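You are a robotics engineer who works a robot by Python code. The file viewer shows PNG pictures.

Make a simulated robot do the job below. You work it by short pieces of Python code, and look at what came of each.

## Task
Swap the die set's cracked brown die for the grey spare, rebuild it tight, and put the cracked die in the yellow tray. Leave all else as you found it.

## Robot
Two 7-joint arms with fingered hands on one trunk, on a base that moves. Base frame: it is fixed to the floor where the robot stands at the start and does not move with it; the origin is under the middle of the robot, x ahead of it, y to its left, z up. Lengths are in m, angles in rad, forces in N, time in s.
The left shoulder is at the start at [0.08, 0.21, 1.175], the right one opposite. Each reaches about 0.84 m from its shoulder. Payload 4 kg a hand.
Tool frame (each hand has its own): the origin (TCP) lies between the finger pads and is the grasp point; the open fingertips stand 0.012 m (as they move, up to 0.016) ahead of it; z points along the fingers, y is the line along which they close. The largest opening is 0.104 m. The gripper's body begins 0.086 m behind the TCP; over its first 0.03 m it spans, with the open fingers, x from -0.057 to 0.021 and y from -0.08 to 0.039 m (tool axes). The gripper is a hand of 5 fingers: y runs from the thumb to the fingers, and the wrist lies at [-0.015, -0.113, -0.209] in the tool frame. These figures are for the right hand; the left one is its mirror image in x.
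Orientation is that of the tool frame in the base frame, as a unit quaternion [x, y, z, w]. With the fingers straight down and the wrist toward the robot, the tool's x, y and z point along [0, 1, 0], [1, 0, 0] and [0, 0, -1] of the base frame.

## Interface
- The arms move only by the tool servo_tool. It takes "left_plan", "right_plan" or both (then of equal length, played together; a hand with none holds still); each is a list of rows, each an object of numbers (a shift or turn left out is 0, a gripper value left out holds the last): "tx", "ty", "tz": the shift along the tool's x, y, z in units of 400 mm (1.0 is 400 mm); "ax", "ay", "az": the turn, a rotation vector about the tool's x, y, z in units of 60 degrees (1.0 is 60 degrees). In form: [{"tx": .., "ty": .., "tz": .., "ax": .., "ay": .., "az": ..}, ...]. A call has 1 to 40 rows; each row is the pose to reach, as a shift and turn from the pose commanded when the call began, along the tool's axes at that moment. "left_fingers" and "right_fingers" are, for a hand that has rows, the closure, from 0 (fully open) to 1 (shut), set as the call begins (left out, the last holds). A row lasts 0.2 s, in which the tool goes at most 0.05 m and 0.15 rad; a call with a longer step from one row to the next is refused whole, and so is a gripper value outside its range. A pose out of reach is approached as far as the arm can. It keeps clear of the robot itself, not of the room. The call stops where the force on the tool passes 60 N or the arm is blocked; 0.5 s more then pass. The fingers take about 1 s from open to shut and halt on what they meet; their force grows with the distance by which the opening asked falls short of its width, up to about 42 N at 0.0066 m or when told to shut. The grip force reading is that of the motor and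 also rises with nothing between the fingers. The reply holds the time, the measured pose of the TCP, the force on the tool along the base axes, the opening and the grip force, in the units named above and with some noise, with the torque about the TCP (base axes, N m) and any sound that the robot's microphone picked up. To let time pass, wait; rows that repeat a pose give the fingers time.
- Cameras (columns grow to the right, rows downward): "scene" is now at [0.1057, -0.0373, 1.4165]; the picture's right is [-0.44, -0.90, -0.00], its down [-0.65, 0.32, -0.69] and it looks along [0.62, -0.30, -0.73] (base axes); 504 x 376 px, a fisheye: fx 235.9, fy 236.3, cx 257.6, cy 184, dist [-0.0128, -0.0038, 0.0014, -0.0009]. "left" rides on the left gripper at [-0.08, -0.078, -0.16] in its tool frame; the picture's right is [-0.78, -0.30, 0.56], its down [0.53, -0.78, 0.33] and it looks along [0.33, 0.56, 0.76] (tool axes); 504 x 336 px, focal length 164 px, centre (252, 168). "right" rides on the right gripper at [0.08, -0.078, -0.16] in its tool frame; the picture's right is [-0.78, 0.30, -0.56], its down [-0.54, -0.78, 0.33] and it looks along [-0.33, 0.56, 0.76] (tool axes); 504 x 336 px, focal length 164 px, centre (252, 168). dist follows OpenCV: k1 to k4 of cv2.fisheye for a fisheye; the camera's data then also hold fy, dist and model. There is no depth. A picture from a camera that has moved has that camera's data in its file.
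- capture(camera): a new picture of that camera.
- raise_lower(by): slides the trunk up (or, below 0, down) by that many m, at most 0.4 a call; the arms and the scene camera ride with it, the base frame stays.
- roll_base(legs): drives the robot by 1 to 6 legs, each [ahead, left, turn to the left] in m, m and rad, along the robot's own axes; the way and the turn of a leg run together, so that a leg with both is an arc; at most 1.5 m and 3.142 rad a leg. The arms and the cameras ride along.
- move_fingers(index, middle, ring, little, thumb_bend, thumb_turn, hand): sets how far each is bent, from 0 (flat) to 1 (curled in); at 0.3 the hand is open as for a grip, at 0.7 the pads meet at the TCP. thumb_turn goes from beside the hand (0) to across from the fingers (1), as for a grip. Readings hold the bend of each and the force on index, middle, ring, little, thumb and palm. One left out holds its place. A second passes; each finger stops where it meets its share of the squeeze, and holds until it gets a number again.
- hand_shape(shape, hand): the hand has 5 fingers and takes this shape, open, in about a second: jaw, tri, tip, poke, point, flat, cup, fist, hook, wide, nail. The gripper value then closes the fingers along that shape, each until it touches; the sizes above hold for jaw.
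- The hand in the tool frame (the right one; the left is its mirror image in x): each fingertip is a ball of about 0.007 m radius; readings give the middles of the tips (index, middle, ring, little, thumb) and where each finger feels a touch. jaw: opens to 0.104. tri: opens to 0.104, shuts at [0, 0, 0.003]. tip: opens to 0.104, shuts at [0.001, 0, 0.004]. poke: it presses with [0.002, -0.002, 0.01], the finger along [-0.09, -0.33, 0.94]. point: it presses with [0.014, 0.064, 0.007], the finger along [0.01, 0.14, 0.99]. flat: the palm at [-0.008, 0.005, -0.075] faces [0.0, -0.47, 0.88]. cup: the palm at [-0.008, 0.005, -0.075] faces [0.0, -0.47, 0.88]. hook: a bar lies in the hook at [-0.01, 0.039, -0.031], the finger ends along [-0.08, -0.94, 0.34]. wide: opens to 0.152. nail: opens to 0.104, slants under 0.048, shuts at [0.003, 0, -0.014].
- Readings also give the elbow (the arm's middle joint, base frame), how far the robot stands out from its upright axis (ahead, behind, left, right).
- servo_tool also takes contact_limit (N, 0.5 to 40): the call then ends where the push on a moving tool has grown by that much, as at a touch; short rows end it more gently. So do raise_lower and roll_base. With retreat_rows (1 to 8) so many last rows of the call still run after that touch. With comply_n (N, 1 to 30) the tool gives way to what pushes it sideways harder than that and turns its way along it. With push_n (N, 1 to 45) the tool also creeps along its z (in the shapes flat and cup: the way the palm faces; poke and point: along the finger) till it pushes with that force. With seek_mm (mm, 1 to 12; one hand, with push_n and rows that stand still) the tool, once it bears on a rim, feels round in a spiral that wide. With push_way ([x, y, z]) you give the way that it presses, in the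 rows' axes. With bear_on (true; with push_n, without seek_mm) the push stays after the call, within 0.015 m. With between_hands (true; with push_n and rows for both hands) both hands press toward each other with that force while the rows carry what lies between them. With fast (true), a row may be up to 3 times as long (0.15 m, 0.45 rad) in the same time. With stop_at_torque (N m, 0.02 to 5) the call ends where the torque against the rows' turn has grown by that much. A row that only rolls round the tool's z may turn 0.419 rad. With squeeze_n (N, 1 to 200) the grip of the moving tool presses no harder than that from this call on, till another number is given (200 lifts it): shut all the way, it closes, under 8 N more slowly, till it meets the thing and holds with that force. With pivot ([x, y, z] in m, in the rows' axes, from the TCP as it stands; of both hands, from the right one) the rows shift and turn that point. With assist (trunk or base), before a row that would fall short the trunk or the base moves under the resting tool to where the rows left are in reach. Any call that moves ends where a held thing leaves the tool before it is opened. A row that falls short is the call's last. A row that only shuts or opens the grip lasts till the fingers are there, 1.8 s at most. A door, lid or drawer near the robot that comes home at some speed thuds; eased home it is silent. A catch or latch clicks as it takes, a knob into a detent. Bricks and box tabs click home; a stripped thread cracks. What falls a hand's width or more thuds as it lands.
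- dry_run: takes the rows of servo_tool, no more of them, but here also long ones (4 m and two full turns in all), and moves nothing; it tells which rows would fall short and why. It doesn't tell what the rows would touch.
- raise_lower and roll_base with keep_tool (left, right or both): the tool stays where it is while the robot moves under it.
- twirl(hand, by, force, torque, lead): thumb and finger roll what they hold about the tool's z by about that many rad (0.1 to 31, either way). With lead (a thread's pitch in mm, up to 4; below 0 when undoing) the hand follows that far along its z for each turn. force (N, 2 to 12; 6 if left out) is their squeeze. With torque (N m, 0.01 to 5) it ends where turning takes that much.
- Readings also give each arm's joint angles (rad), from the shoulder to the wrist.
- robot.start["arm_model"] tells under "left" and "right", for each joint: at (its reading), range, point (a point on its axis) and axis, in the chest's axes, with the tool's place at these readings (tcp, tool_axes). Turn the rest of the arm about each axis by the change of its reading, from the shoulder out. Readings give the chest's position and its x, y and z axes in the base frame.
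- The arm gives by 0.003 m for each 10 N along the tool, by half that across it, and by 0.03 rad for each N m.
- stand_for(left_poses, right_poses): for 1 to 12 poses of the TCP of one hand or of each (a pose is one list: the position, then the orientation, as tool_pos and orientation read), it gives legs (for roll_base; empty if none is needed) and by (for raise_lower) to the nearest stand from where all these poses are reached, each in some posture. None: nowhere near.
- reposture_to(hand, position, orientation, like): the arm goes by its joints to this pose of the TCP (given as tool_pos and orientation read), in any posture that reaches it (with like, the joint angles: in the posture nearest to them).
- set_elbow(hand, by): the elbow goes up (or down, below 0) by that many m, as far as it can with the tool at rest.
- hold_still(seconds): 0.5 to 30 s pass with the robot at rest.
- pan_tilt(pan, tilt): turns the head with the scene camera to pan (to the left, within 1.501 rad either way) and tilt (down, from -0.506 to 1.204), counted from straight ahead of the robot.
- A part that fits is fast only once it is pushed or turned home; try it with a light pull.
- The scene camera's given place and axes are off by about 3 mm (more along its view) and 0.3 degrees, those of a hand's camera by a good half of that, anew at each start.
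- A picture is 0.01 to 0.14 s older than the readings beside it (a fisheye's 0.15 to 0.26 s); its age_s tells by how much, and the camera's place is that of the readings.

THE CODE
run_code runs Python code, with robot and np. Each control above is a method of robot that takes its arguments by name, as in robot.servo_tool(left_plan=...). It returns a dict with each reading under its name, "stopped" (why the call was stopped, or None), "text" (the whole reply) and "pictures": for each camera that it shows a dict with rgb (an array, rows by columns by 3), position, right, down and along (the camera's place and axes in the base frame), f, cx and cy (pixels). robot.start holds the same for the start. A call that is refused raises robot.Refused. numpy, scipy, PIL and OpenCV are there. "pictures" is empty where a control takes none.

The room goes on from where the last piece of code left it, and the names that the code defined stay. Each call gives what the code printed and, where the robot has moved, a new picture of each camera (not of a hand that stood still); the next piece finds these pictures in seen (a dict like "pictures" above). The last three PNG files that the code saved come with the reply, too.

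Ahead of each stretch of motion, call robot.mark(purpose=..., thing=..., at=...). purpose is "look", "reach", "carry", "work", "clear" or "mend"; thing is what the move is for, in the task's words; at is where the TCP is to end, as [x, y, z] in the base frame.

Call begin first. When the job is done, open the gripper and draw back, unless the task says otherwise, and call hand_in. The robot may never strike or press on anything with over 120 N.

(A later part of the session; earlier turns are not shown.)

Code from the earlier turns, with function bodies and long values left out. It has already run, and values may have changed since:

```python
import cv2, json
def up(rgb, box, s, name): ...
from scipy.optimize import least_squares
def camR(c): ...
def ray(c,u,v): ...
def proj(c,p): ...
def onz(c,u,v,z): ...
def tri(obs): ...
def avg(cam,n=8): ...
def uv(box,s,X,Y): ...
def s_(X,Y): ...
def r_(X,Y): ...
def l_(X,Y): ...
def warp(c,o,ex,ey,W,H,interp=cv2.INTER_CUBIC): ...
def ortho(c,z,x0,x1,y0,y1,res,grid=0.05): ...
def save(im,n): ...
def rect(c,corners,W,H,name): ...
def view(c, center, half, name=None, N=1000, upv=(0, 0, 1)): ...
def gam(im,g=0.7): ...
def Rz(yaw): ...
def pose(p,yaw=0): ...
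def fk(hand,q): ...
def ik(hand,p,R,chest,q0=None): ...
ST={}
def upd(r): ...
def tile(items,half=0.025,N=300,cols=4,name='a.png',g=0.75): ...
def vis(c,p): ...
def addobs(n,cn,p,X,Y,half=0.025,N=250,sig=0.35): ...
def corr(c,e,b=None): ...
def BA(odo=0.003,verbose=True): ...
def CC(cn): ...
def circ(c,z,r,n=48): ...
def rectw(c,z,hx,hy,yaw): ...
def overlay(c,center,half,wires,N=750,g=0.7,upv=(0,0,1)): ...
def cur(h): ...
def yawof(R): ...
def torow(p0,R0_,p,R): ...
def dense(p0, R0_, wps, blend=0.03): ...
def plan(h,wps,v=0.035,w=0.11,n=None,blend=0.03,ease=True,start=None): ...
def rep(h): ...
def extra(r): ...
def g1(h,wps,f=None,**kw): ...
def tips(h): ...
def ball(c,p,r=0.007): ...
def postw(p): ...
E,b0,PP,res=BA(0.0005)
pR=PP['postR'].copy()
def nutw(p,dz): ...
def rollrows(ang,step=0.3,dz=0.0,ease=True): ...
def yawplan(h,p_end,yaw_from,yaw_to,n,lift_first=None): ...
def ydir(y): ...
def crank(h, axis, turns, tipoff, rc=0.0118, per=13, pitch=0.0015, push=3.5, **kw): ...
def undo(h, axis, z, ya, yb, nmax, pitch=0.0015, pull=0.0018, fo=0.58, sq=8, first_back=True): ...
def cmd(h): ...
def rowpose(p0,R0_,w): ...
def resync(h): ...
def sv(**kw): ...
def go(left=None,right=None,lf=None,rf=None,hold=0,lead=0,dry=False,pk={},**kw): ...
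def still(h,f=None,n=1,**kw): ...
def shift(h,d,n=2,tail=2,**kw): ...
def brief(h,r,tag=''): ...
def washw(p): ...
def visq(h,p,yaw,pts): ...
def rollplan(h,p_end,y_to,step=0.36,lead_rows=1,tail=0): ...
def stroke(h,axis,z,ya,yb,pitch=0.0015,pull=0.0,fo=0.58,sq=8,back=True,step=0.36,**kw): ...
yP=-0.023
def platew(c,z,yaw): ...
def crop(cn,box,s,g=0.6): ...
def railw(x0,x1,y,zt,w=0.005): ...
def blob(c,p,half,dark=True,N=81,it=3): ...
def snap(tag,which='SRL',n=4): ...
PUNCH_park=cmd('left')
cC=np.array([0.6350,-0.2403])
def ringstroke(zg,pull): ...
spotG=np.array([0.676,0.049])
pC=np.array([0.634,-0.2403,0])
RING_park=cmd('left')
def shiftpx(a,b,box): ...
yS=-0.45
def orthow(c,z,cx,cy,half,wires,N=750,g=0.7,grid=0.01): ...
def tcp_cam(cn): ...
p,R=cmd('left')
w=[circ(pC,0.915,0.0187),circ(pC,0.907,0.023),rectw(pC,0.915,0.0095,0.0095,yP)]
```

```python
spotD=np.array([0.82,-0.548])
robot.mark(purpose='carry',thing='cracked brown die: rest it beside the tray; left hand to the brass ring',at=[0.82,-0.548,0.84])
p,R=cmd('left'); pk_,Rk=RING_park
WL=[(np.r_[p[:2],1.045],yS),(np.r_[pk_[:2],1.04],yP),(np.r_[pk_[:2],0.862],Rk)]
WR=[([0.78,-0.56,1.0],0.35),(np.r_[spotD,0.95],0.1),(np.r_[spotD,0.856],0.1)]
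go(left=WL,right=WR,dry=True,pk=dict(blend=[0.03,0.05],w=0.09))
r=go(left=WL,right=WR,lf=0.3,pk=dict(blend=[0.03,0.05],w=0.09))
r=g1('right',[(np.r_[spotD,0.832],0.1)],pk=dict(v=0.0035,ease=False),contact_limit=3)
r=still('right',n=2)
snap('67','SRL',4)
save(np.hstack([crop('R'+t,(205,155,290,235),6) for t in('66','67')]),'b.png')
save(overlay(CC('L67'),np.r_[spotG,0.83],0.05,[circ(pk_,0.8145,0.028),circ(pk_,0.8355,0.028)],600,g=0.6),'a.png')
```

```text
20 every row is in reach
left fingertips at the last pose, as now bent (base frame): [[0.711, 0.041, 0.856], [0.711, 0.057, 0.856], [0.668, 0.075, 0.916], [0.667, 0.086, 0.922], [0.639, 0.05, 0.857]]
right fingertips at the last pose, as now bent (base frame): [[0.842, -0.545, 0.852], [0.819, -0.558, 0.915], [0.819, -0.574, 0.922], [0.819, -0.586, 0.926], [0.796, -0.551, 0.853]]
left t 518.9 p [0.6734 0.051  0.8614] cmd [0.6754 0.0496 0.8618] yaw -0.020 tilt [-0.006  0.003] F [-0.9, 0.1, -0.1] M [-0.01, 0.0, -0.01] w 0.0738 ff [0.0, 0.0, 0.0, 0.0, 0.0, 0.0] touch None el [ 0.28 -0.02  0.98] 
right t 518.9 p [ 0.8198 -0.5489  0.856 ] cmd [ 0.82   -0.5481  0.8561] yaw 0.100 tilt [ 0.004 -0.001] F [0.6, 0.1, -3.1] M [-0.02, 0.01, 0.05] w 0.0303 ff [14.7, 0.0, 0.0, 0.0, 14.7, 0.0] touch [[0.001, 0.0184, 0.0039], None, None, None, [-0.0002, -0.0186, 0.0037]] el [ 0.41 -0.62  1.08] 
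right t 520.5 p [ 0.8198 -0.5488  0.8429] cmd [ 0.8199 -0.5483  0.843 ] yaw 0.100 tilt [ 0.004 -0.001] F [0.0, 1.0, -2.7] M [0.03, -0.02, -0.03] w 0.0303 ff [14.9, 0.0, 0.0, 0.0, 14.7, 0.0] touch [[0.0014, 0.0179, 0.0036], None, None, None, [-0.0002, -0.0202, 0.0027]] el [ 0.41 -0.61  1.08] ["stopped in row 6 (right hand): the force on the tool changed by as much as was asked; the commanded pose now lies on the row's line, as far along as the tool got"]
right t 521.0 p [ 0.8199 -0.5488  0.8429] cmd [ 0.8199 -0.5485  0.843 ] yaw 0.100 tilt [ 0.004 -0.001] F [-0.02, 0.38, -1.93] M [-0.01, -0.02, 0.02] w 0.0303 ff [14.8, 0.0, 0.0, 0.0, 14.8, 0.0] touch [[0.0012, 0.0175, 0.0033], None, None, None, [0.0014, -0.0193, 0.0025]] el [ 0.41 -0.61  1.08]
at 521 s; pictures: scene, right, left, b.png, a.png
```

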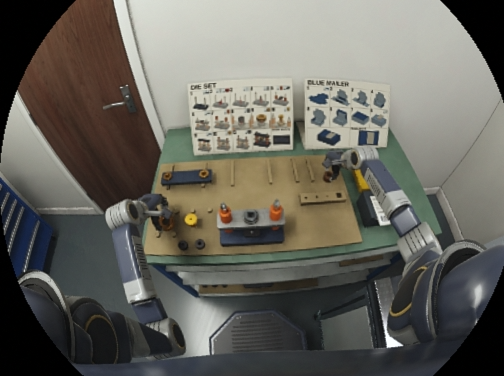

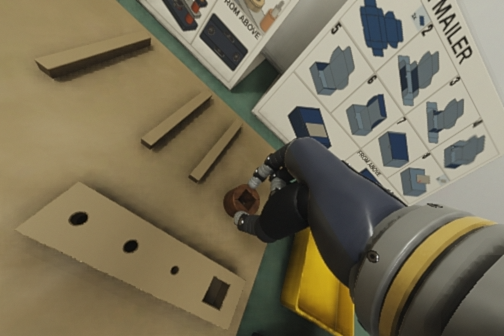

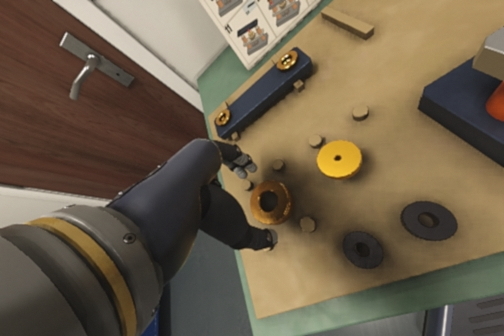

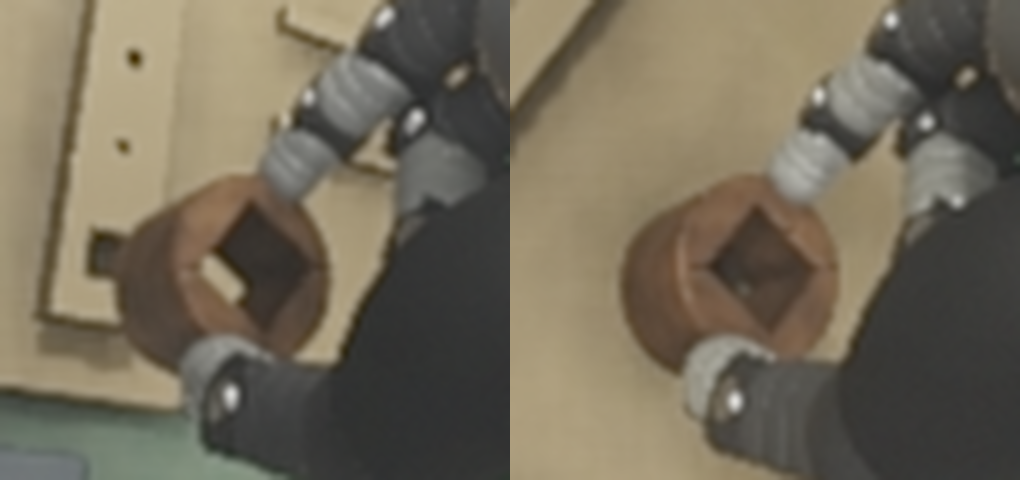

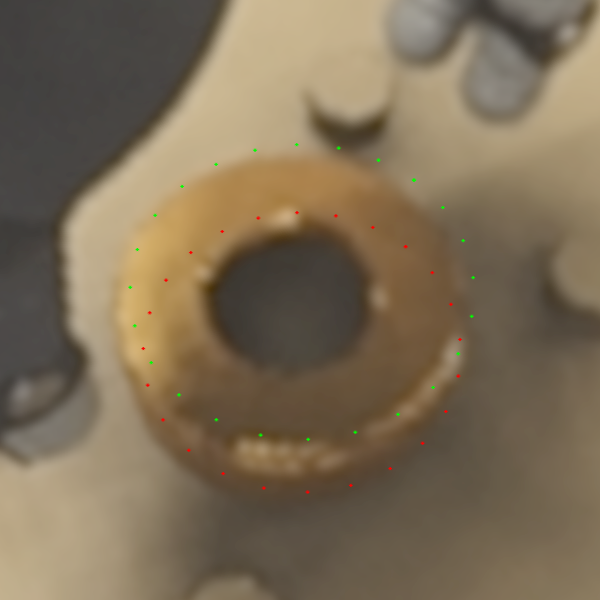

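```python
r=shift('right',[0,0,-0.001],n=1,tail=1)
r=still('right',f=0.52)
def fitcirc(cn,c0,z,rad,pol=None,band=0.0025,arcs=None,it=3,n=72):
    # centre of a horizontal circular edge (radius free) from radial gradient peaks
    c=CC(cn); g=np.asarray(c['rgb']).astype(np.float32); c0=np.array(c0[:2],float); R_=rad
    A=np.linspace(0,2*np.pi,n,endpoint=False)
    if arcs is not None: A=np.array([a for a in A if any(lo<=np.degrees(a)<=hi for lo,hi in arcs)])
    for _ in range(it):
        rs=R_+np.linspace(-band,band,41); D=np.stack([np.cos(A),np.sin(A)],1)
        Pw=np.concatenate([c0+D[:,None]*rs[None,:,None],np.full((len(A),41,1),z)],2); q=proj(c,Pw).astype(np.float32)
        v=cv2.remap(g,q[...,0],q[...,1],cv2.INTER_CUBIC); v=cv2.GaussianBlur(v,(7,1),1.5); d=np.gradient(v,axis=1)
        m=np.linalg.norm(d,axis=2) if pol is None else pol*d.mean(2)
        k=m[:,2:-2].argmax(1)+2; w=np.sqrt(np.clip(m[np.arange(len(A)),k],0,None)); w/=w.mean(); pts=c0+D*rs[k][:,None]
        s=least_squares(lambda x:np.r_[w*(np.linalg.norm(pts-x[:2],axis=1)-x[2])*1000,(x[2]-rad)*1000*1.0],np.r_[c0,R_],loss='cauchy',f_scale=0.3,x_scale=0.001); c0=s.x[:2]; R_=s.x[2]
    return c0,R_,np.median(np.abs(s.fun))
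rc=fitcirc('L67',[0.6755,0.051],0.8355,0.014,pol=1); t=tcp_cam('L67'); print(rc,t)
print(fitcirc('L44',[0.6755,0.049],0.8355,0.014,pol=1),tcp_cam('L44'),fitcirc('L43',[0.6755,0.049],0.8355,0.014,pol=1),tcp_cam('L43'))
```

```text
shift t 521.5 p [ 0.8199 -0.5487  0.8428] cmd [ 0.8199 -0.5486  0.8423] yaw 0.100 tilt [ 0.004 -0.001] F [-0.5, -0.3, -0.9] M [0.0, 0.01, -0.02] w 0.0303 ff [14.8, 0.0, 0.0, 0.1, 14.8, 0.1] touch [[0.0008, 0.0179, 0.0041], None, None, None, [0.0, -0.0198, 0.0031]] el [ 0.41 -0.61  1.08] 
right t 523.0 p [ 0.8203 -0.5492  0.8407] cmd [ 0.82   -0.5488  0.8418] yaw 0.100 tilt [ 0.004 -0.001] F [-0.23, 0.0, 0.23] M [-0.02, 0.0, 0.02] w 0.0496 ff [0.0, 0.0, 0.0, 0.1, 0.0, 0.0] touch None el [ 0.41 -0.61  1.08] 
(array([0.6727, 0.0485]), np.float64(0.013845677327479409), np.float64(0.3601346476666143)) [0.6748 0.0519 0.8592]
(array([0.6729, 0.0471]), np.float64(0.013389895560116768), np.float64(0.2787336324209091)) [0.6758 0.049  0.8324] (array([0.6736, 0.0481]), np.float64(0.013577494284423387), np.float64(0.32489906494264587)) [0.6767 0.05   0.8328]
at 523 s; pictures: scene, right
```

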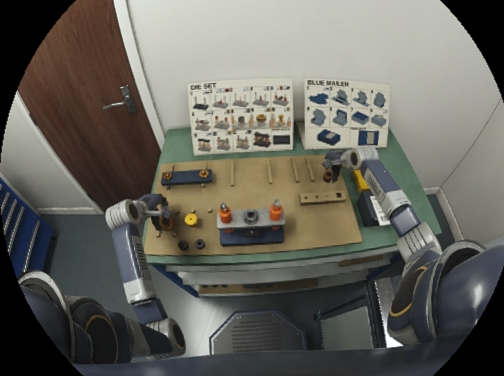

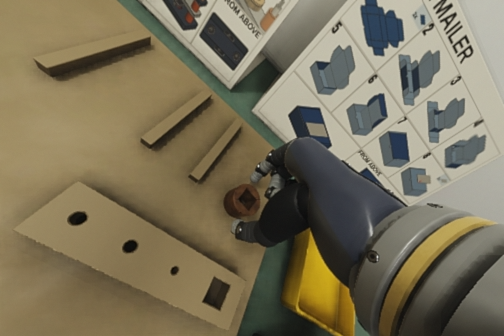

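```python
robot.mark(purpose='reach',thing='brass ring',at=[0.676,0.0492,0.8328])
r=g1('left',[([0.676,0.0492,0.833],-0.02)],f=0.33,contact_limit=4)
r=still('left',f=1.0,n=3,squeeze_n=12); snap('68','L'); t68=tcp_cam('L68'); rc68=fitcirc('L68',[0.673,0.048],t68[2]+0.002,0.014,pol=1); print(t68,rc68)
robot.mark(purpose='carry',thing='brass ring',at=[0.635,-0.2403,0.924])
p,R=cmd('left')
r=g1('left',[(np.r_[p[:2],1.04],0.0),(np.r_[cC,1.045],0.75),(np.r_[cC,0.947],0.85)],pk=dict(blend=[0.06,0.025]))
snap('69','SL',5); t=tcp_cam('L69'); print(t,fitcirc('L69',t[:2],t[2]+0.002,0.014,pol=1))
w=[circ(t,t[2]+0.002,0.028),circ(t,t[2]+0.002,0.014),circ(pC,0.915,0.0187),circ(pC,0.907,0.023),circ(pR,0.9854,0.0045)]
save(overlay(CC('L69'),[0.634,-0.255,0.94],0.065,w,900,g=0.7),'a.png')
```

```text
left t 524.7 p [0.6738 0.0509 0.8323] cmd [0.6753 0.0497 0.8328] yaw -0.020 tilt [-0.006  0.003] F [0.0, 0.6, -0.4] M [0.0, -0.02, 0.02] w 0.0708 ff [0.1, 0.1, 0.0, 0.0, 0.0, 0.0] touch None el [ 0.28 -0.02  0.98] 
left t 527.3 p [0.6737 0.0504 0.8319] cmd [0.6748 0.0499 0.8325] yaw -0.020 tilt [-0.006  0.003] F [0.36, -0.02, 0.2] M [-0.02, 0.02, -0.02] w 0.0501 ff [6.0, 6.4, 0.0, 0.1, 11.6, 0.1] touch [[-0.0087, 0.0282, 0.0038], [0.0073, 0.027, 0.0041], None, None, [-0.0011, -0.028, 0.0029]] el [ 0.28 -0.02  0.98] 
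[0.6744 0.05   0.8323] (array([0.6725, 0.048 ]), np.float64(0.013719734343426887), np.float64(0.2123000590025714))
left t 531.9 p [ 0.6342 -0.2412  0.9453] cmd [ 0.6348 -0.2406  0.9465] yaw 0.847 tilt [-0.002  0.001] F [0.2, -0.3, -1.5] M [0.02, 0.01, 0.01] w 0.0487 ff [5.6, 5.7, 0.0, 0.1, 11.2, 0.0] touch [[-0.007, 0.0283, 0.0047], [0.0085, 0.027, 0.0036], None, None, [-0.001, -0.0277, 0.0034]] el [ 0.32 -0.17  1.02] 
[ 0.6347 -0.2392  0.9449] (array([ 0.635, -0.239]), np.float64(0.011967380266236203), np.float64(0.6082170056487306))
at 532 s; pictures: scene, left, a.png
```

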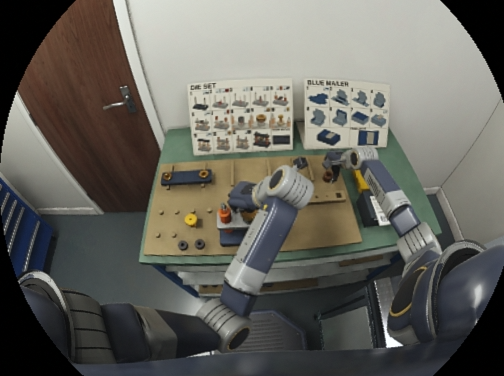

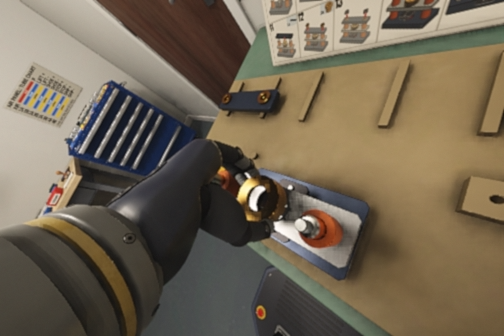

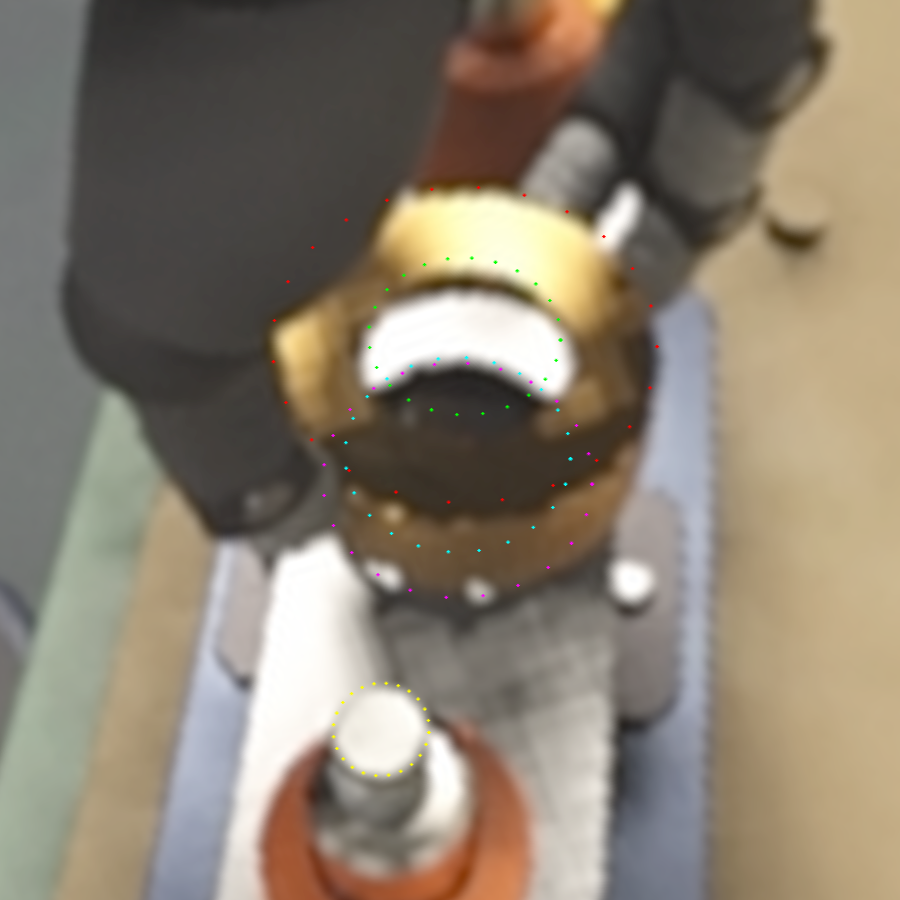

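```python
for cn in ('L39','L41','L42','L69'):
    t=tcp_cam(cn); s=fitcirc(cn,pR,0.9854,0.0045,pol=-1,band=0.0015,arcs=[(0,360)]); 
    print(cn,t,'stud',s[0],round(s[1],4),'tcp-stud',t[:2]-s[0])
print(shiftpx('L42','L69',(236,176,280,196)))
save(np.hstack([crop('L'+t,(215,160,330,250),6) for t in('42','69')]),'a.png')
```

```text
L39 [ 0.6351 -0.2392  0.9193] stud [ 0.6326 -0.3133] 0.0043 tcp-stud [0.0025 0.074 ]
L41 [ 0.6357 -0.2384  0.9239] stud [ 0.6334 -0.313 ] 0.0043 tcp-stud [0.0023 0.0746]
L42 [ 0.6351 -0.2381  0.9296] stud [ 0.6324 -0.3135] 0.0042 tcp-stud [0.0028 0.0754]
L69 [ 0.6347 -0.2392  0.9449] stud [ 0.6323 -0.3127] 0.0042 tcp-stud [0.0025 0.0735]
(array([ 0.7253, -0.1726]), 0.78)
at 532 s; pictures: a.png
```

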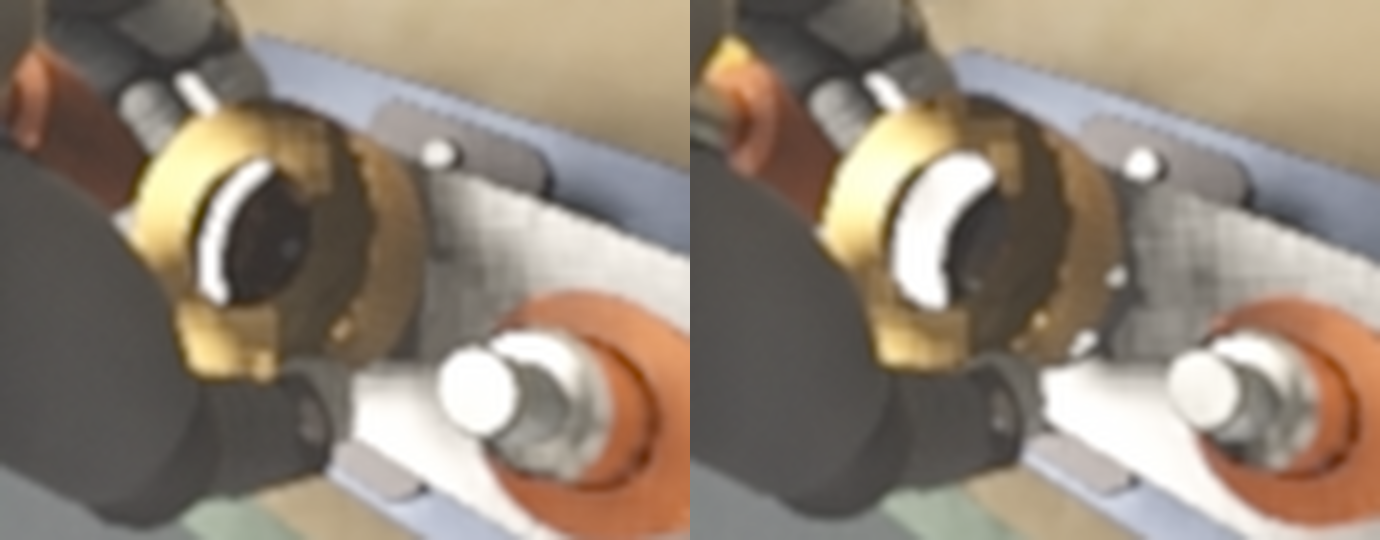

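```python
p,R=cmd('left'); cG=np.array([0.6342,-0.2403])
r=g1('left',[(np.r_[cG,0.935],0.85),(np.r_[cG,0.919],0.85)],pk=dict(v=0.003,ease=False,blend=0.002),contact_limit=4)
r=still('left',n=4,push_n=3)
snap('70','L',4); print(tcp_cam('L70'))
save(np.hstack([crop('L'+t,(215,160,330,250),6) for t in('41','70')]),'a.png')
```

```text
left t 534.4 p [ 0.633  -0.2406  0.9243] cmd [ 0.6336 -0.2404  0.9243] yaw 0.847 tilt [-0.002  0.001] F [0.1, 0.7, -0.2] M [0.0, -0.03, 0.02] w 0.0489 ff [6.0, 5.8, 0.0, 0.0, 11.3, 0.1] touch [[-0.0083, 0.0278, 0.0039], [0.0079, 0.0267, 0.0044], None, None, [0.0, -0.0276, 0.0028]] el [ 0.32 -0.16  1.02] ["stopped in row 10 (left hand): the force on the tool changed by as much as was asked; the commanded pose now lies on the row's line, as far along as the tool got"]
left t 535.4 p [ 0.633  -0.2406  0.9241] cmd [ 0.6334 -0.2405  0.9241] yaw 0.847 tilt [-0.002  0.001] F [-0.58, 0.36, 0.65] M [0.04, -0.01, 0.03] w 0.0489 ff [5.8, 5.6, 0.0, 0.1, 11.5, 0.0] touch [[-0.0081, 0.0274, 0.004], [0.008, 0.0271, 0.0041], None, None, [-0.0006, -0.0278, 0.003]] el [ 0.32 -0.16  1.02] 
[ 0.6338 -0.2391  0.9242]
at 535 s; pictures: scene, left, a.png
```

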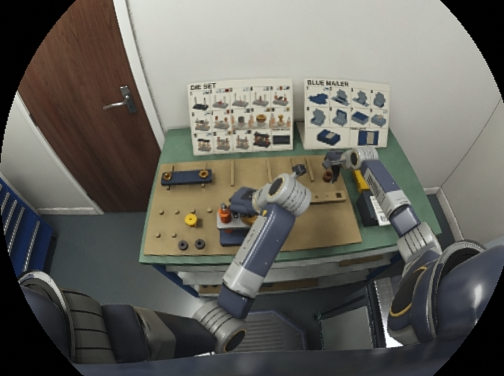

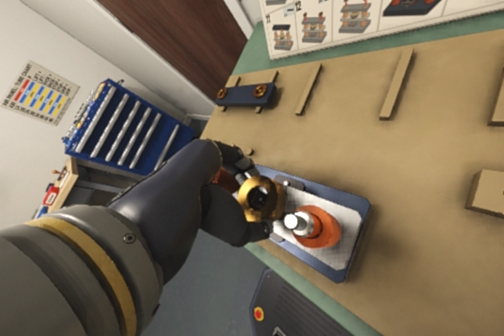

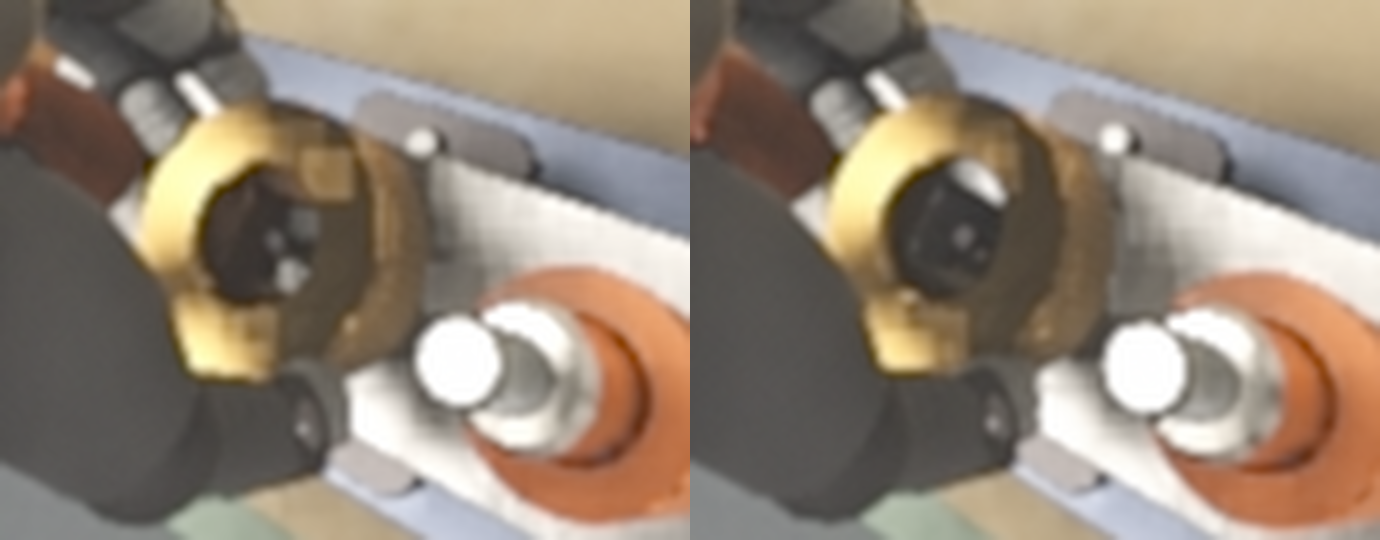

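```python
robot.mark(purpose='work',thing='brass ring: screw it tight',at=[0.6342,-0.2403,0.919])
cG=np.array([0.6345,-0.2403])
def tstroke(axis,zg,ya,yb,fo,sq,push=0.001,back=True,tq=0.25,step=0.3,pitch=0.0015):
    if back:
        r=sv(left_plan=rollplan('left',np.r_[axis,zg],ya,step=max(step,0.3)),left_fingers=fo)
        if r['stopped']: brief('left',r,'back'); return r,zg,0
    y0=yawof(cur('left')[1]); dz=pitch*(yb-y0)/2/np.pi
    r=sv(left_plan=rollplan('left',np.r_[axis,zg+dz-push],yb,step=step,tail=2,lead_rows=1 if back else 0),left_fingers=1.0,squeeze_n=sq,stop_at_torque=tq); brief('left',r,'turn')
    d=yawof(cur('left')[1])-y0
    return r,zg+pitch*d/2/np.pi,-d
zg=0.9241; totR=0
r,zg,d=tstroke(cG,zg,0.85,-0.95,0.35,12,push=0.0015,back=False,step=0.2); totR+=d
if not r['stopped']:
    r,zg,d=tstroke(cG,zg,0.85,-0.95,0.35,12,push=0.0012); totR+=d
    r=shift('left',[0,0,0.0045])
print(totR,zg)
```

```text
turn t 538.1 p [ 0.6361 -0.241   0.9231] cmd [ 0.6347 -0.2404  0.9221] yaw -0.947 tilt [ 0.011 -0.003] F [0.66, 1.36, 4.12] M [0.09, 0.02, 0.05] w 0.0489 ff [5.4, 6.3, 0.1, 0.0, 11.7, 0.0] touch [[-0.0074, 0.028, 0.0038], [0.0079, 0.0275, 0.0037], None, None, [-0.0005, -0.0279, 0.0031]] el [ 0.32 -0.08  0.99] 
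turn t 545.5 p [ 0.6347 -0.2412  0.9221] cmd [ 0.6345 -0.2404  0.922 ] yaw -0.951 tilt [ 0.005 -0.003] F [3.28, -2.66, -0.04] M [-0.05, -0.01, 0.03] w 0.0476 ff [6.8, 8.1, 0.0, 0.0, 10.2, 0.1] touch [[-0.0074, 0.0267, 0.0049], [0.0063, 0.0268, 0.005], None, None, [0.0001, -0.0286, 0.0028]] el [ 0.32 -0.08  0.99] 
shift t 546.3 p [ 0.6353 -0.2419  0.9218] cmd [ 0.6345 -0.2405  0.9262] yaw -0.953 tilt [0.002 0.001] F [3.38, -2.56, -6.26] M [-0.07, -0.03, 0.03] w 0.0475 ff [6.5, 7.7, 0.0, 0.0, 9.8, 0.1] touch [[-0.0079, 0.027, 0.0039], [0.007, 0.0271, 0.005], None, None, [0.0, -0.0289, 0.0038]] el [ 0.32 -0.08  0.99] 
3.6004056520503167 0.9232404664650103
at 546 s; pictures: scene, left
```

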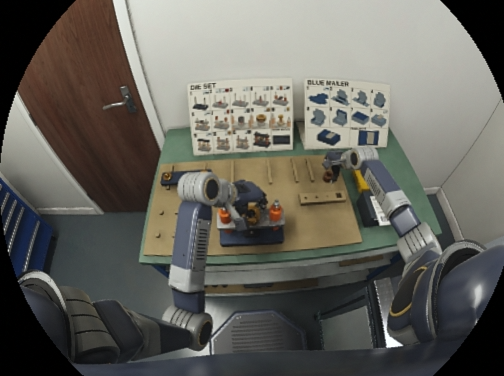

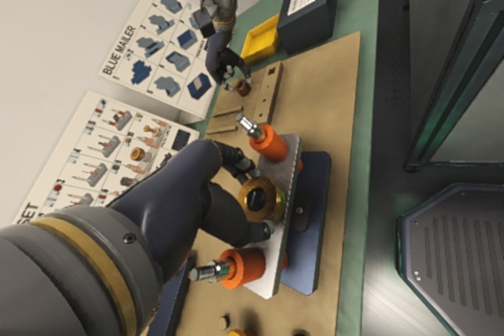

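```python
cG=np.array([0.6349,-0.2406])
for i in range(12):
    r,zg,d=tstroke(cG,zg,0.85,-0.95,0.35,11,push=0.0003,step=0.3 if totR<15 else 0.16,tq=0.2); totR+=d
    if r['stopped']: break
print(totR,zg)
snap('71','SL',4); print(tcp_cam('L71'))
save(overlay(CC('L71'),[0.634,-0.24,0.92],0.05,[circ(pC,0.899,0.028),circ(pC,0.921,0.028),circ(pC,0.921,0.014)],700,g=0.7),'a.png')
```

```text
turn t 554.2 p [ 0.6349 -0.2418  0.9214] cmd [ 0.6349 -0.241   0.9221] yaw -0.949 tilt [ 0.001 -0.002] F [0.22, -1.57, -0.18] M [-0.01, -0.03, 0.04] w 0.0495 ff [6.5, 6.5, 0.0, 0.0, 8.9, 0.0] touch [[-0.0074, 0.0271, 0.0033], [0.0075, 0.0266, 0.0028], None, None, [0.0003, -0.0285, 0.0033]] el [ 0.32 -0.09  0.99] 
turn t 560.3 p [ 0.6366 -0.2406  0.9242] cmd [ 0.6351 -0.2406  0.9223] yaw -0.955 tilt [ 0.001 -0.004] F [2.9, -2.14, -0.29] M [0.0, -0.02, 0.03] w 0.0488 ff [6.6, 7.0, 0.1, 0.0, 9.2, 0.1] touch [[-0.0083, 0.0275, 0.0038], [0.0066, 0.0273, 0.0038], None, None, [-0.0009, -0.0296, 0.003]] el [ 0.32 -0.08  0.99] 
turn t 567.2 p [ 0.6367 -0.2406  0.9233] cmd [ 0.6351 -0.2405  0.9218] yaw -0.960 tilt [ 0.008 -0.004] F [3.25, -3.87, 0.27] M [-0.02, 0.01, 0.01] w 0.0473 ff [6.4, 7.8, 0.0, 0.0, 9.2, 0.0] touch [[-0.0077, 0.0266, 0.0037], [0.0072, 0.0263, 0.003], None, None, [-0.001, -0.029, 0.0033]] el [ 0.32 -0.08  0.99] 
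turn t 574.0 p [ 0.6364 -0.2406  0.9229] cmd [ 0.635  -0.2406  0.9214] yaw -0.960 tilt [ 0.003 -0.003] F [3.28, -2.27, 0.28] M [-0.04, -0.01, 0.04] w 0.0486 ff [7.0, 6.6, 0.1, 0.1, 9.1, 0.0] touch [[-0.0071, 0.0258, 0.0044], [0.0076, 0.0254, 0.004], None, None, [-0.0004, -0.0302, 0.0034]] el [ 0.32 -0.08  0.99] 
turn t 580.8 p [ 0.6365 -0.242   0.9198] cmd [ 0.6351 -0.2407  0.9206] yaw -0.957 tilt [ 0.003 -0.001] F [2.73, -2.63, 0.25] M [0.03, -0.02, 0.02] w 0.0492 ff [7.1, 6.9, 0.0, 0.0, 9.6, 0.0] touch [[-0.0089, 0.0265, 0.0041], [0.0074, 0.0254, 0.0038], None, None, [0.0008, -0.0296, 0.0033]] el [ 0.32 -0.08  0.99] 
turn t 587.9 p [ 0.6346 -0.2421  0.92  ] cmd [ 0.6348 -0.241   0.9202] yaw -0.957 tilt [-0.004 -0.001] F [-0.62, -2.42, 0.02] M [-0.03, 0.01, 0.05] w 0.0495 ff [6.3, 6.4, 0.0, 0.1, 10.1, 0.0] touch [[-0.0075, 0.0273, 0.0044], [0.0076, 0.0276, 0.0045], None, None, [0.0004, -0.0294, 0.0032]] el [ 0.32 -0.08  0.99] 
turn t 593.9 p [ 0.635  -0.2414  0.9198] cmd [ 0.6349 -0.2406  0.9199] yaw -0.957 tilt [0.001 0.003] F [0.49, -3.14, 0.22] M [-0.04, -0.01, 0.02] w 0.0484 ff [6.3, 7.0, 0.2, 0.1, 9.8, 0.0] touch [[-0.0073, 0.0268, 0.0035], [0.0072, 0.0262, 0.0044], None, None, [-0.0001, -0.0284, 0.0033]] el [ 0.32 -0.08  0.99] 
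turn t 601.2 p [ 0.637  -0.241   0.9199] cmd [ 0.6351 -0.2406  0.9195] yaw -0.955 tilt [ 0.004 -0.005] F [2.28, -4.05, 0.35] M [-0.02, 0.0, 0.06] w 0.0485 ff [6.3, 7.6, 0.1, 0.1, 8.7, 0.0] touch [[-0.0083, 0.0258, 0.0041], [0.0067, 0.0257, 0.0044], None, None, [0.0001, -0.0304, 0.0032]] el [ 0.32 -0.08  0.99] 
turn t 609.9 p [ 0.6357 -0.2402  0.9188] cmd [ 0.635  -0.2405  0.919 ] yaw -0.951 tilt [-0.002 -0.001] F [2.53, -1.16, 0.41] M [0.01, 0.0, 0.07] w 0.0491 ff [6.1, 6.2, 0.0, 0.0, 9.4, 0.0] touch [[-0.0092, 0.0275, 0.0036], [0.0073, 0.0276, 0.0042], None, None, [-0.0011, -0.0297, 0.003]] el [ 0.32 -0.08  0.99] 
turn t 615.9 p [ 0.6352 -0.2407  0.9188] cmd [ 0.6351 -0.2406  0.919 ] yaw 0.291 tilt [-0.004  0.001] F [0.9, -0.4, 0.7] M [0.01, -0.07, 0.12] w 0.0485 ff [5.2, 6.5, 0.0, 0.1, 10.4, 0.0] touch [[-0.0071, 0.0264, 0.0041], [0.0083, 0.0258, 0.0043], None, None, [-0.0009, -0.0294, 0.0034]] el [ 0.3  -0.1   0.99] ['stopped in row 7 (left hand): the torque grew by the amount asked; the commanded pose is now the measured one']
20.43510782875039 0.9192214773646576
[ 0.6348 -0.2379  0.92  ]
at 616 s; pictures: scene, left, a.png
```

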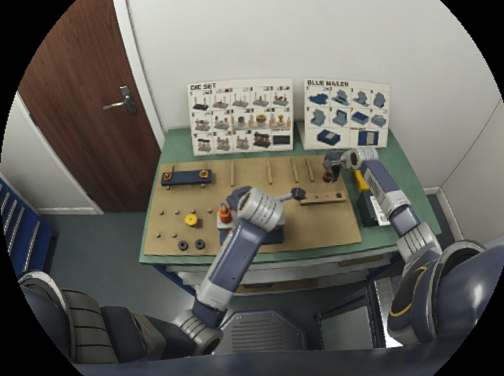

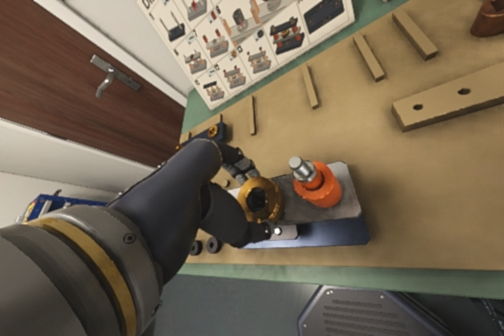

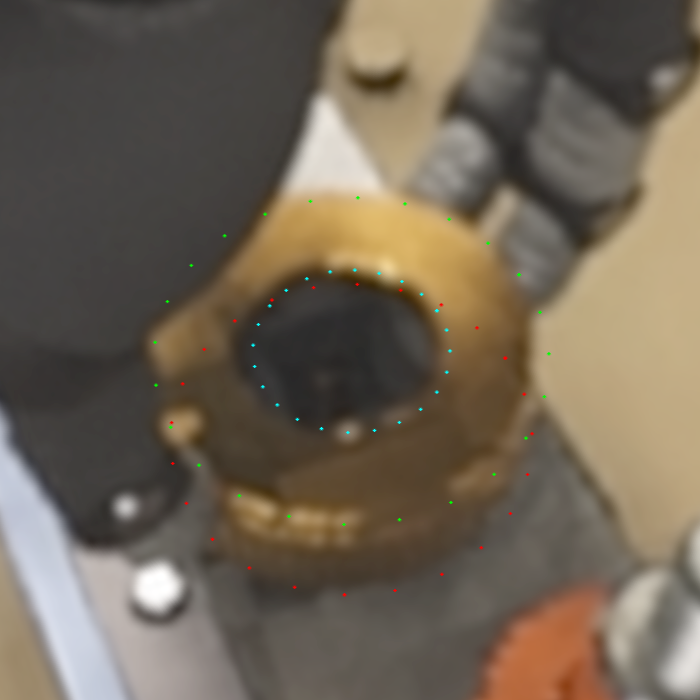

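```python
def snug(axis,z,ang,sq,tq,step=0.03):
    y0=yawof(cmd('left')[1])
    r=sv(left_plan=rollplan('left',np.r_[axis,z],y0-ang,step=step,tail=0,lead_rows=2),left_fingers=1.0,squeeze_n=sq,stop_at_torque=tq); brief('left',r,'snug'); print('turned',y0-yawof(cur('left')[1]))
    return r
p,_=cmd('left')
r=snug(p[:2],p[2],0.6,20,0.35)
r=upd(robot.hold_still(seconds=0.5)); print(ST['left_moment'])
```

```text
snug t 621.4 p [ 0.6349 -0.2397  0.9194] cmd [ 0.635  -0.2401  0.9192] yaw 0.062 tilt [-0.006 -0.   ] F [0.2, 0.9, 0.0] M [0.02, 0.0, 0.46] w 0.0453 ff [10.3, 12.1, 0.1, 0.0, 20.9, 0.0] touch [[-0.007, 0.0271, 0.0042], [0.0079, 0.0252, 0.0036], None, None, [0.0, -0.0298, 0.0032]] el [ 0.3  -0.08  0.99] ['stopped in row 14 (left hand): the torque grew by the amount asked; the commanded pose is now the measured one']
turned 0.22797774080800137
[0.0, 0.0, 0.43]
at 622 s; pictures: scene, left
```

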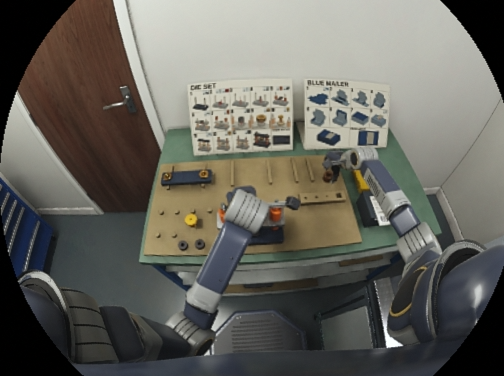

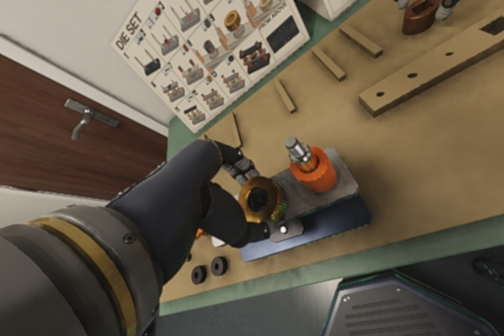

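```python
robot.mark(purpose='clear',thing='brass ring',at=[0.635,-0.24,1.0])
r=still('left',f=0.33)
snap('72','L',4)
pu,Ru=PUNCH_park; yU=yawof(Ru); print(pu,yU)
robot.mark(purpose='reach',thing='punch',at=[float(x) for x in pu])
p,R=cmd('left')
r=g1('left',[(np.r_[p[:2],1.04],0.03),(np.r_[pu[:2],1.04],yU),(np.r_[pu[:2],0.872],yU)],f=0.42,pk=dict(blend=[0.03,0.05]))
snap('73','L',4); t=tcp_cam('L73'); print(t)
for cn in ('L35','L36','L73'):
    tt=tcp_cam(cn); print(cn,tt,blob(CC(cn),[0.668,-0.045,0.8535],0.006,True)[0],fitcirc(cn,[0.667,-0.045],0.8535,0.0195,band=0.002))
save(np.hstack([orthow(CC(cn),0.8535,0.668,-0.045,0.03,[circ([0.668,-0.045],0.8535,0.02),rectw([0.668,-0.045],0.813,0.009,0.009,yP)],500) for cn in ('L35','L36','L73')]),'a.png')
```

```text
left t 623.4 p [ 0.635  -0.2395  0.9193] cmd [ 0.635  -0.2399  0.9192] yaw 0.048 tilt [-0.007  0.001] F [0.11, 0.01, -0.43] M [0.0, 0.0, 0.02] w 0.072 ff [0.0, 0.0, 0.0, 0.0, 0.0, 0.0] touch None el [ 0.3  -0.08  0.99] 
[ 0.6682 -0.0449  0.8501] -0.02527461898600878
left t 627.2 p [ 0.6695 -0.0449  0.8704] cmd [ 0.6686 -0.0449  0.8715] yaw -0.025 tilt [-0.001  0.001] F [0.4, 0.1, -0.1] M [-0.01, -0.01, -0.02] w 0.0616 ff [0.0, 0.0, 0.0, 0.0, 0.0, 0.0] touch None el [ 0.27 -0.03  0.98] 
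[ 0.6708 -0.045   0.871 ]
L35 [ 0.669  -0.0445  0.8506] [ 0.6661 -0.0475  0.8535] (array([ 0.6668, -0.0464]), np.float64(0.019305527193270167), np.float64(0.2914115193574463))
L36 [ 0.6701 -0.0435  0.849 ] [ 0.6672 -0.046   0.8535] (array([ 0.6673, -0.0461]), np.float64(0.01967825859158005), np.float64(0.39284633680584535))
L73 [ 0.6708 -0.045   0.871 ] [ 0.6674 -0.0466  0.8535] (array([ 0.6666, -0.0471]), np.float64(0.02011068474483183), np.float64(0.22075032622144686))
at 627 s; pictures: scene, left, a.png
```

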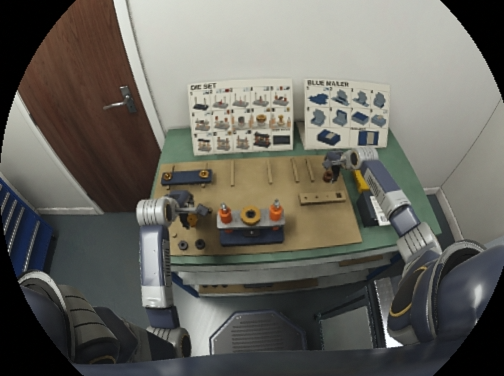

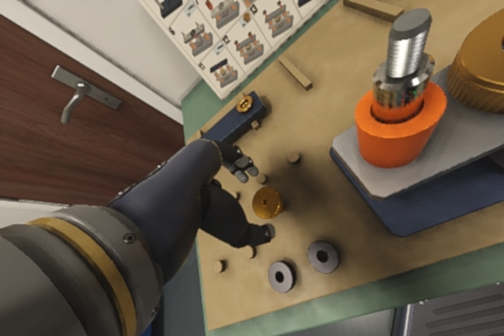

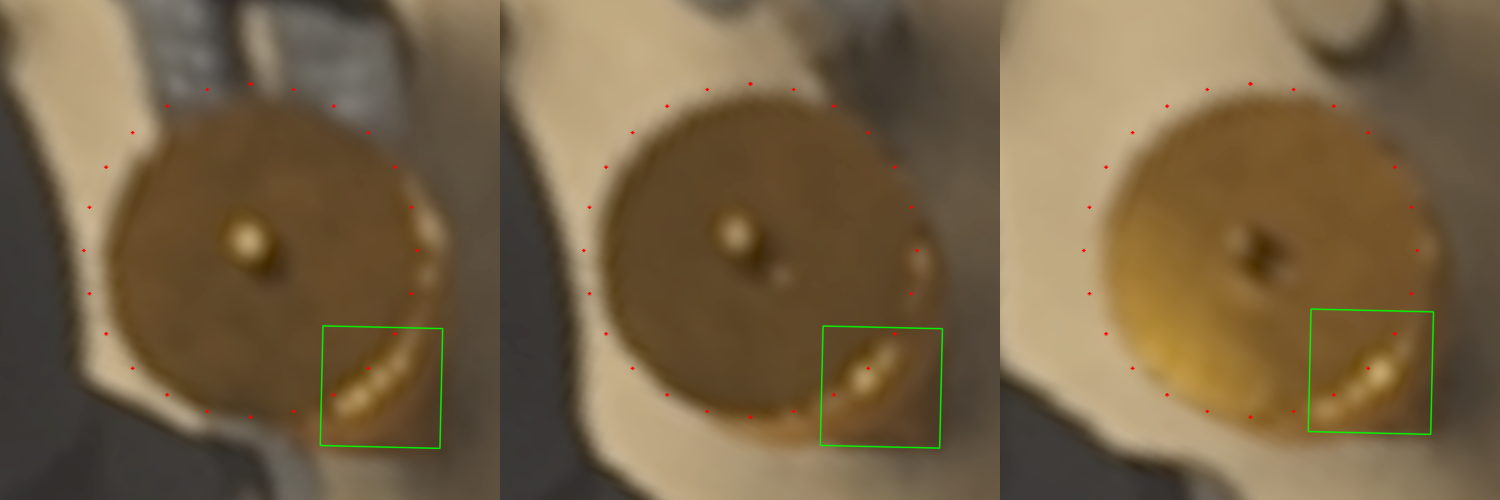

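```python
r=g1('left',[([0.6674,-0.0452,0.8505],yU)],f=0.47,contact_limit=4)
r=still('left',f=1.0,n=3,squeeze_n=9); print(ST['left_fingertips'])
snap('74','L',4)
robot.mark(purpose='carry',thing='punch',at=[0.6355,-0.2393,0.939])
r=shift('left',[0,0,0.015],n=3,tail=1)
if not r['stopped'] and ST['left_finger forces'][4]>3:
    p,R=cmd('left'); cU=np.array([0.6355,-0.2395])
    r=g1('left',[(np.r_[p[:2],1.06],R),(np.r_[cU,1.06],R),(np.r_[cU,0.966],R)],pk=dict(v=0.03,blend=[0.05,0.025]))
snap('75','SL',5)
for cn in ('L31','L32','L33','L75'):
    t=tcp_cam(cn); s=fitcirc(cn,pR,0.9854,0.0045,band=0.0015); print(cn,t,'stud',s[0],round(s[1],4),'tcp-stud',t[:2]-s[0],'pin',t[:2]-blob(CC(cn),PP['pinF'],0.009,False)[0][:2])
save(np.hstack([crop('L'+t,(215,160,300,240),6) for t in('32','74','75')]),'a.png')
t=tcp_cam('L75')
save(orthow(CC('L75'),0.915,0.634,-0.2403,0.04,[circ(pC,0.921,0.014),rectw(pC,0.915,0.0095,0.0095,yP),rectw(t-[0.002,0.002,0],t[2]-0.0375,0.009,0.009,yP)],800),'b.png')
```

```text
left t 629.0 p [ 0.6679 -0.0457  0.8503] cmd [ 0.6676 -0.0454  0.8504] yaw -0.025 tilt [-0.001 -0.001] F [-0.3, 0.6, -0.2] M [-0.01, -0.01, 0.01] w 0.0543 ff [0.0, 0.1, 0.0, 0.0, 0.0, 0.1] touch None el [ 0.26 -0.02  0.98] 
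left t 630.7 p [ 0.6679 -0.0458  0.8503] cmd [ 0.6677 -0.0455  0.8504] yaw -0.025 tilt [-0.001 -0.001] F [0.08, -0.04, 0.19] M [0.01, 0.02, -0.05] w 0.0323 ff [4.3, 4.3, 0.0, 0.1, 8.5, 0.0] touch [[-0.0067, 0.0174, 0.0042], [0.0075, 0.0189, 0.004], None, None, [0.0, -0.02, 0.003]] el [ 0.26 -0.02  0.98] 
[[-0.009, 0.0228, 0.0041], [0.0083, 0.0222, 0.0034], [0.0253, -0.0071, -0.0609], [0.0362, -0.0069, -0.0665], [-0.0001, -0.0265, 0.0029]]
shift t 631.9 p [ 0.6683 -0.0454  0.8663] cmd [ 0.6679 -0.0455  0.8657] yaw -0.025 tilt [0. 0.] F [0.1, 0.3, -1.2] M [-0.02, 0.01, -0.02] w 0.032 ff [4.1, 4.3, 0.1, 0.0, 8.3, 0.0] touch [[-0.0071, 0.0178, 0.004], [0.0075, 0.0178, 0.0032], None, None, [0.001, -0.0207, 0.0032]] el [ 0.27 -0.03  0.98] 
left t 636.3 p [ 0.6351 -0.2395  0.9663] cmd [ 0.6354 -0.2395  0.9663] yaw -0.025 tilt [-0.001 -0.001] F [0.1, 0.5, -2.1] M [-0.01, -0.01, -0.02] w 0.0316 ff [4.6, 4.0, 0.0, 0.0, 8.2, 0.0] touch [[-0.0069, 0.018, 0.0037], [0.0064, 0.0171, 0.0046], None, None, [0.0, -0.0203, 0.0031]] el [ 0.31 -0.1   0.99] 
L31 [ 0.6358 -0.2384  0.9382] stud [ 0.6308 -0.3124] 0.004 tcp-stud [0.005 0.074] pin [0.0363 0.0007]
L32 [ 0.6357 -0.2383  0.9577] stud [ 0.6307 -0.3116] 0.0037 tcp-stud [0.005  0.0733] pin [0.0362 0.0001]
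L33 [ 0.637  -0.2386  0.9995] stud [ 0.6307 -0.3115] 0.0049 tcp-stud [0.0063 0.0728] pin [ 0.037  -0.0005]
L75 [ 0.6352 -0.2386  0.9655] stud [ 0.6313 -0.3109] 0.0038 tcp-stud [0.0039 0.0723] pin [ 0.0356 -0.0009]
at 636 s; pictures: scene, left, a.png, b.png
```

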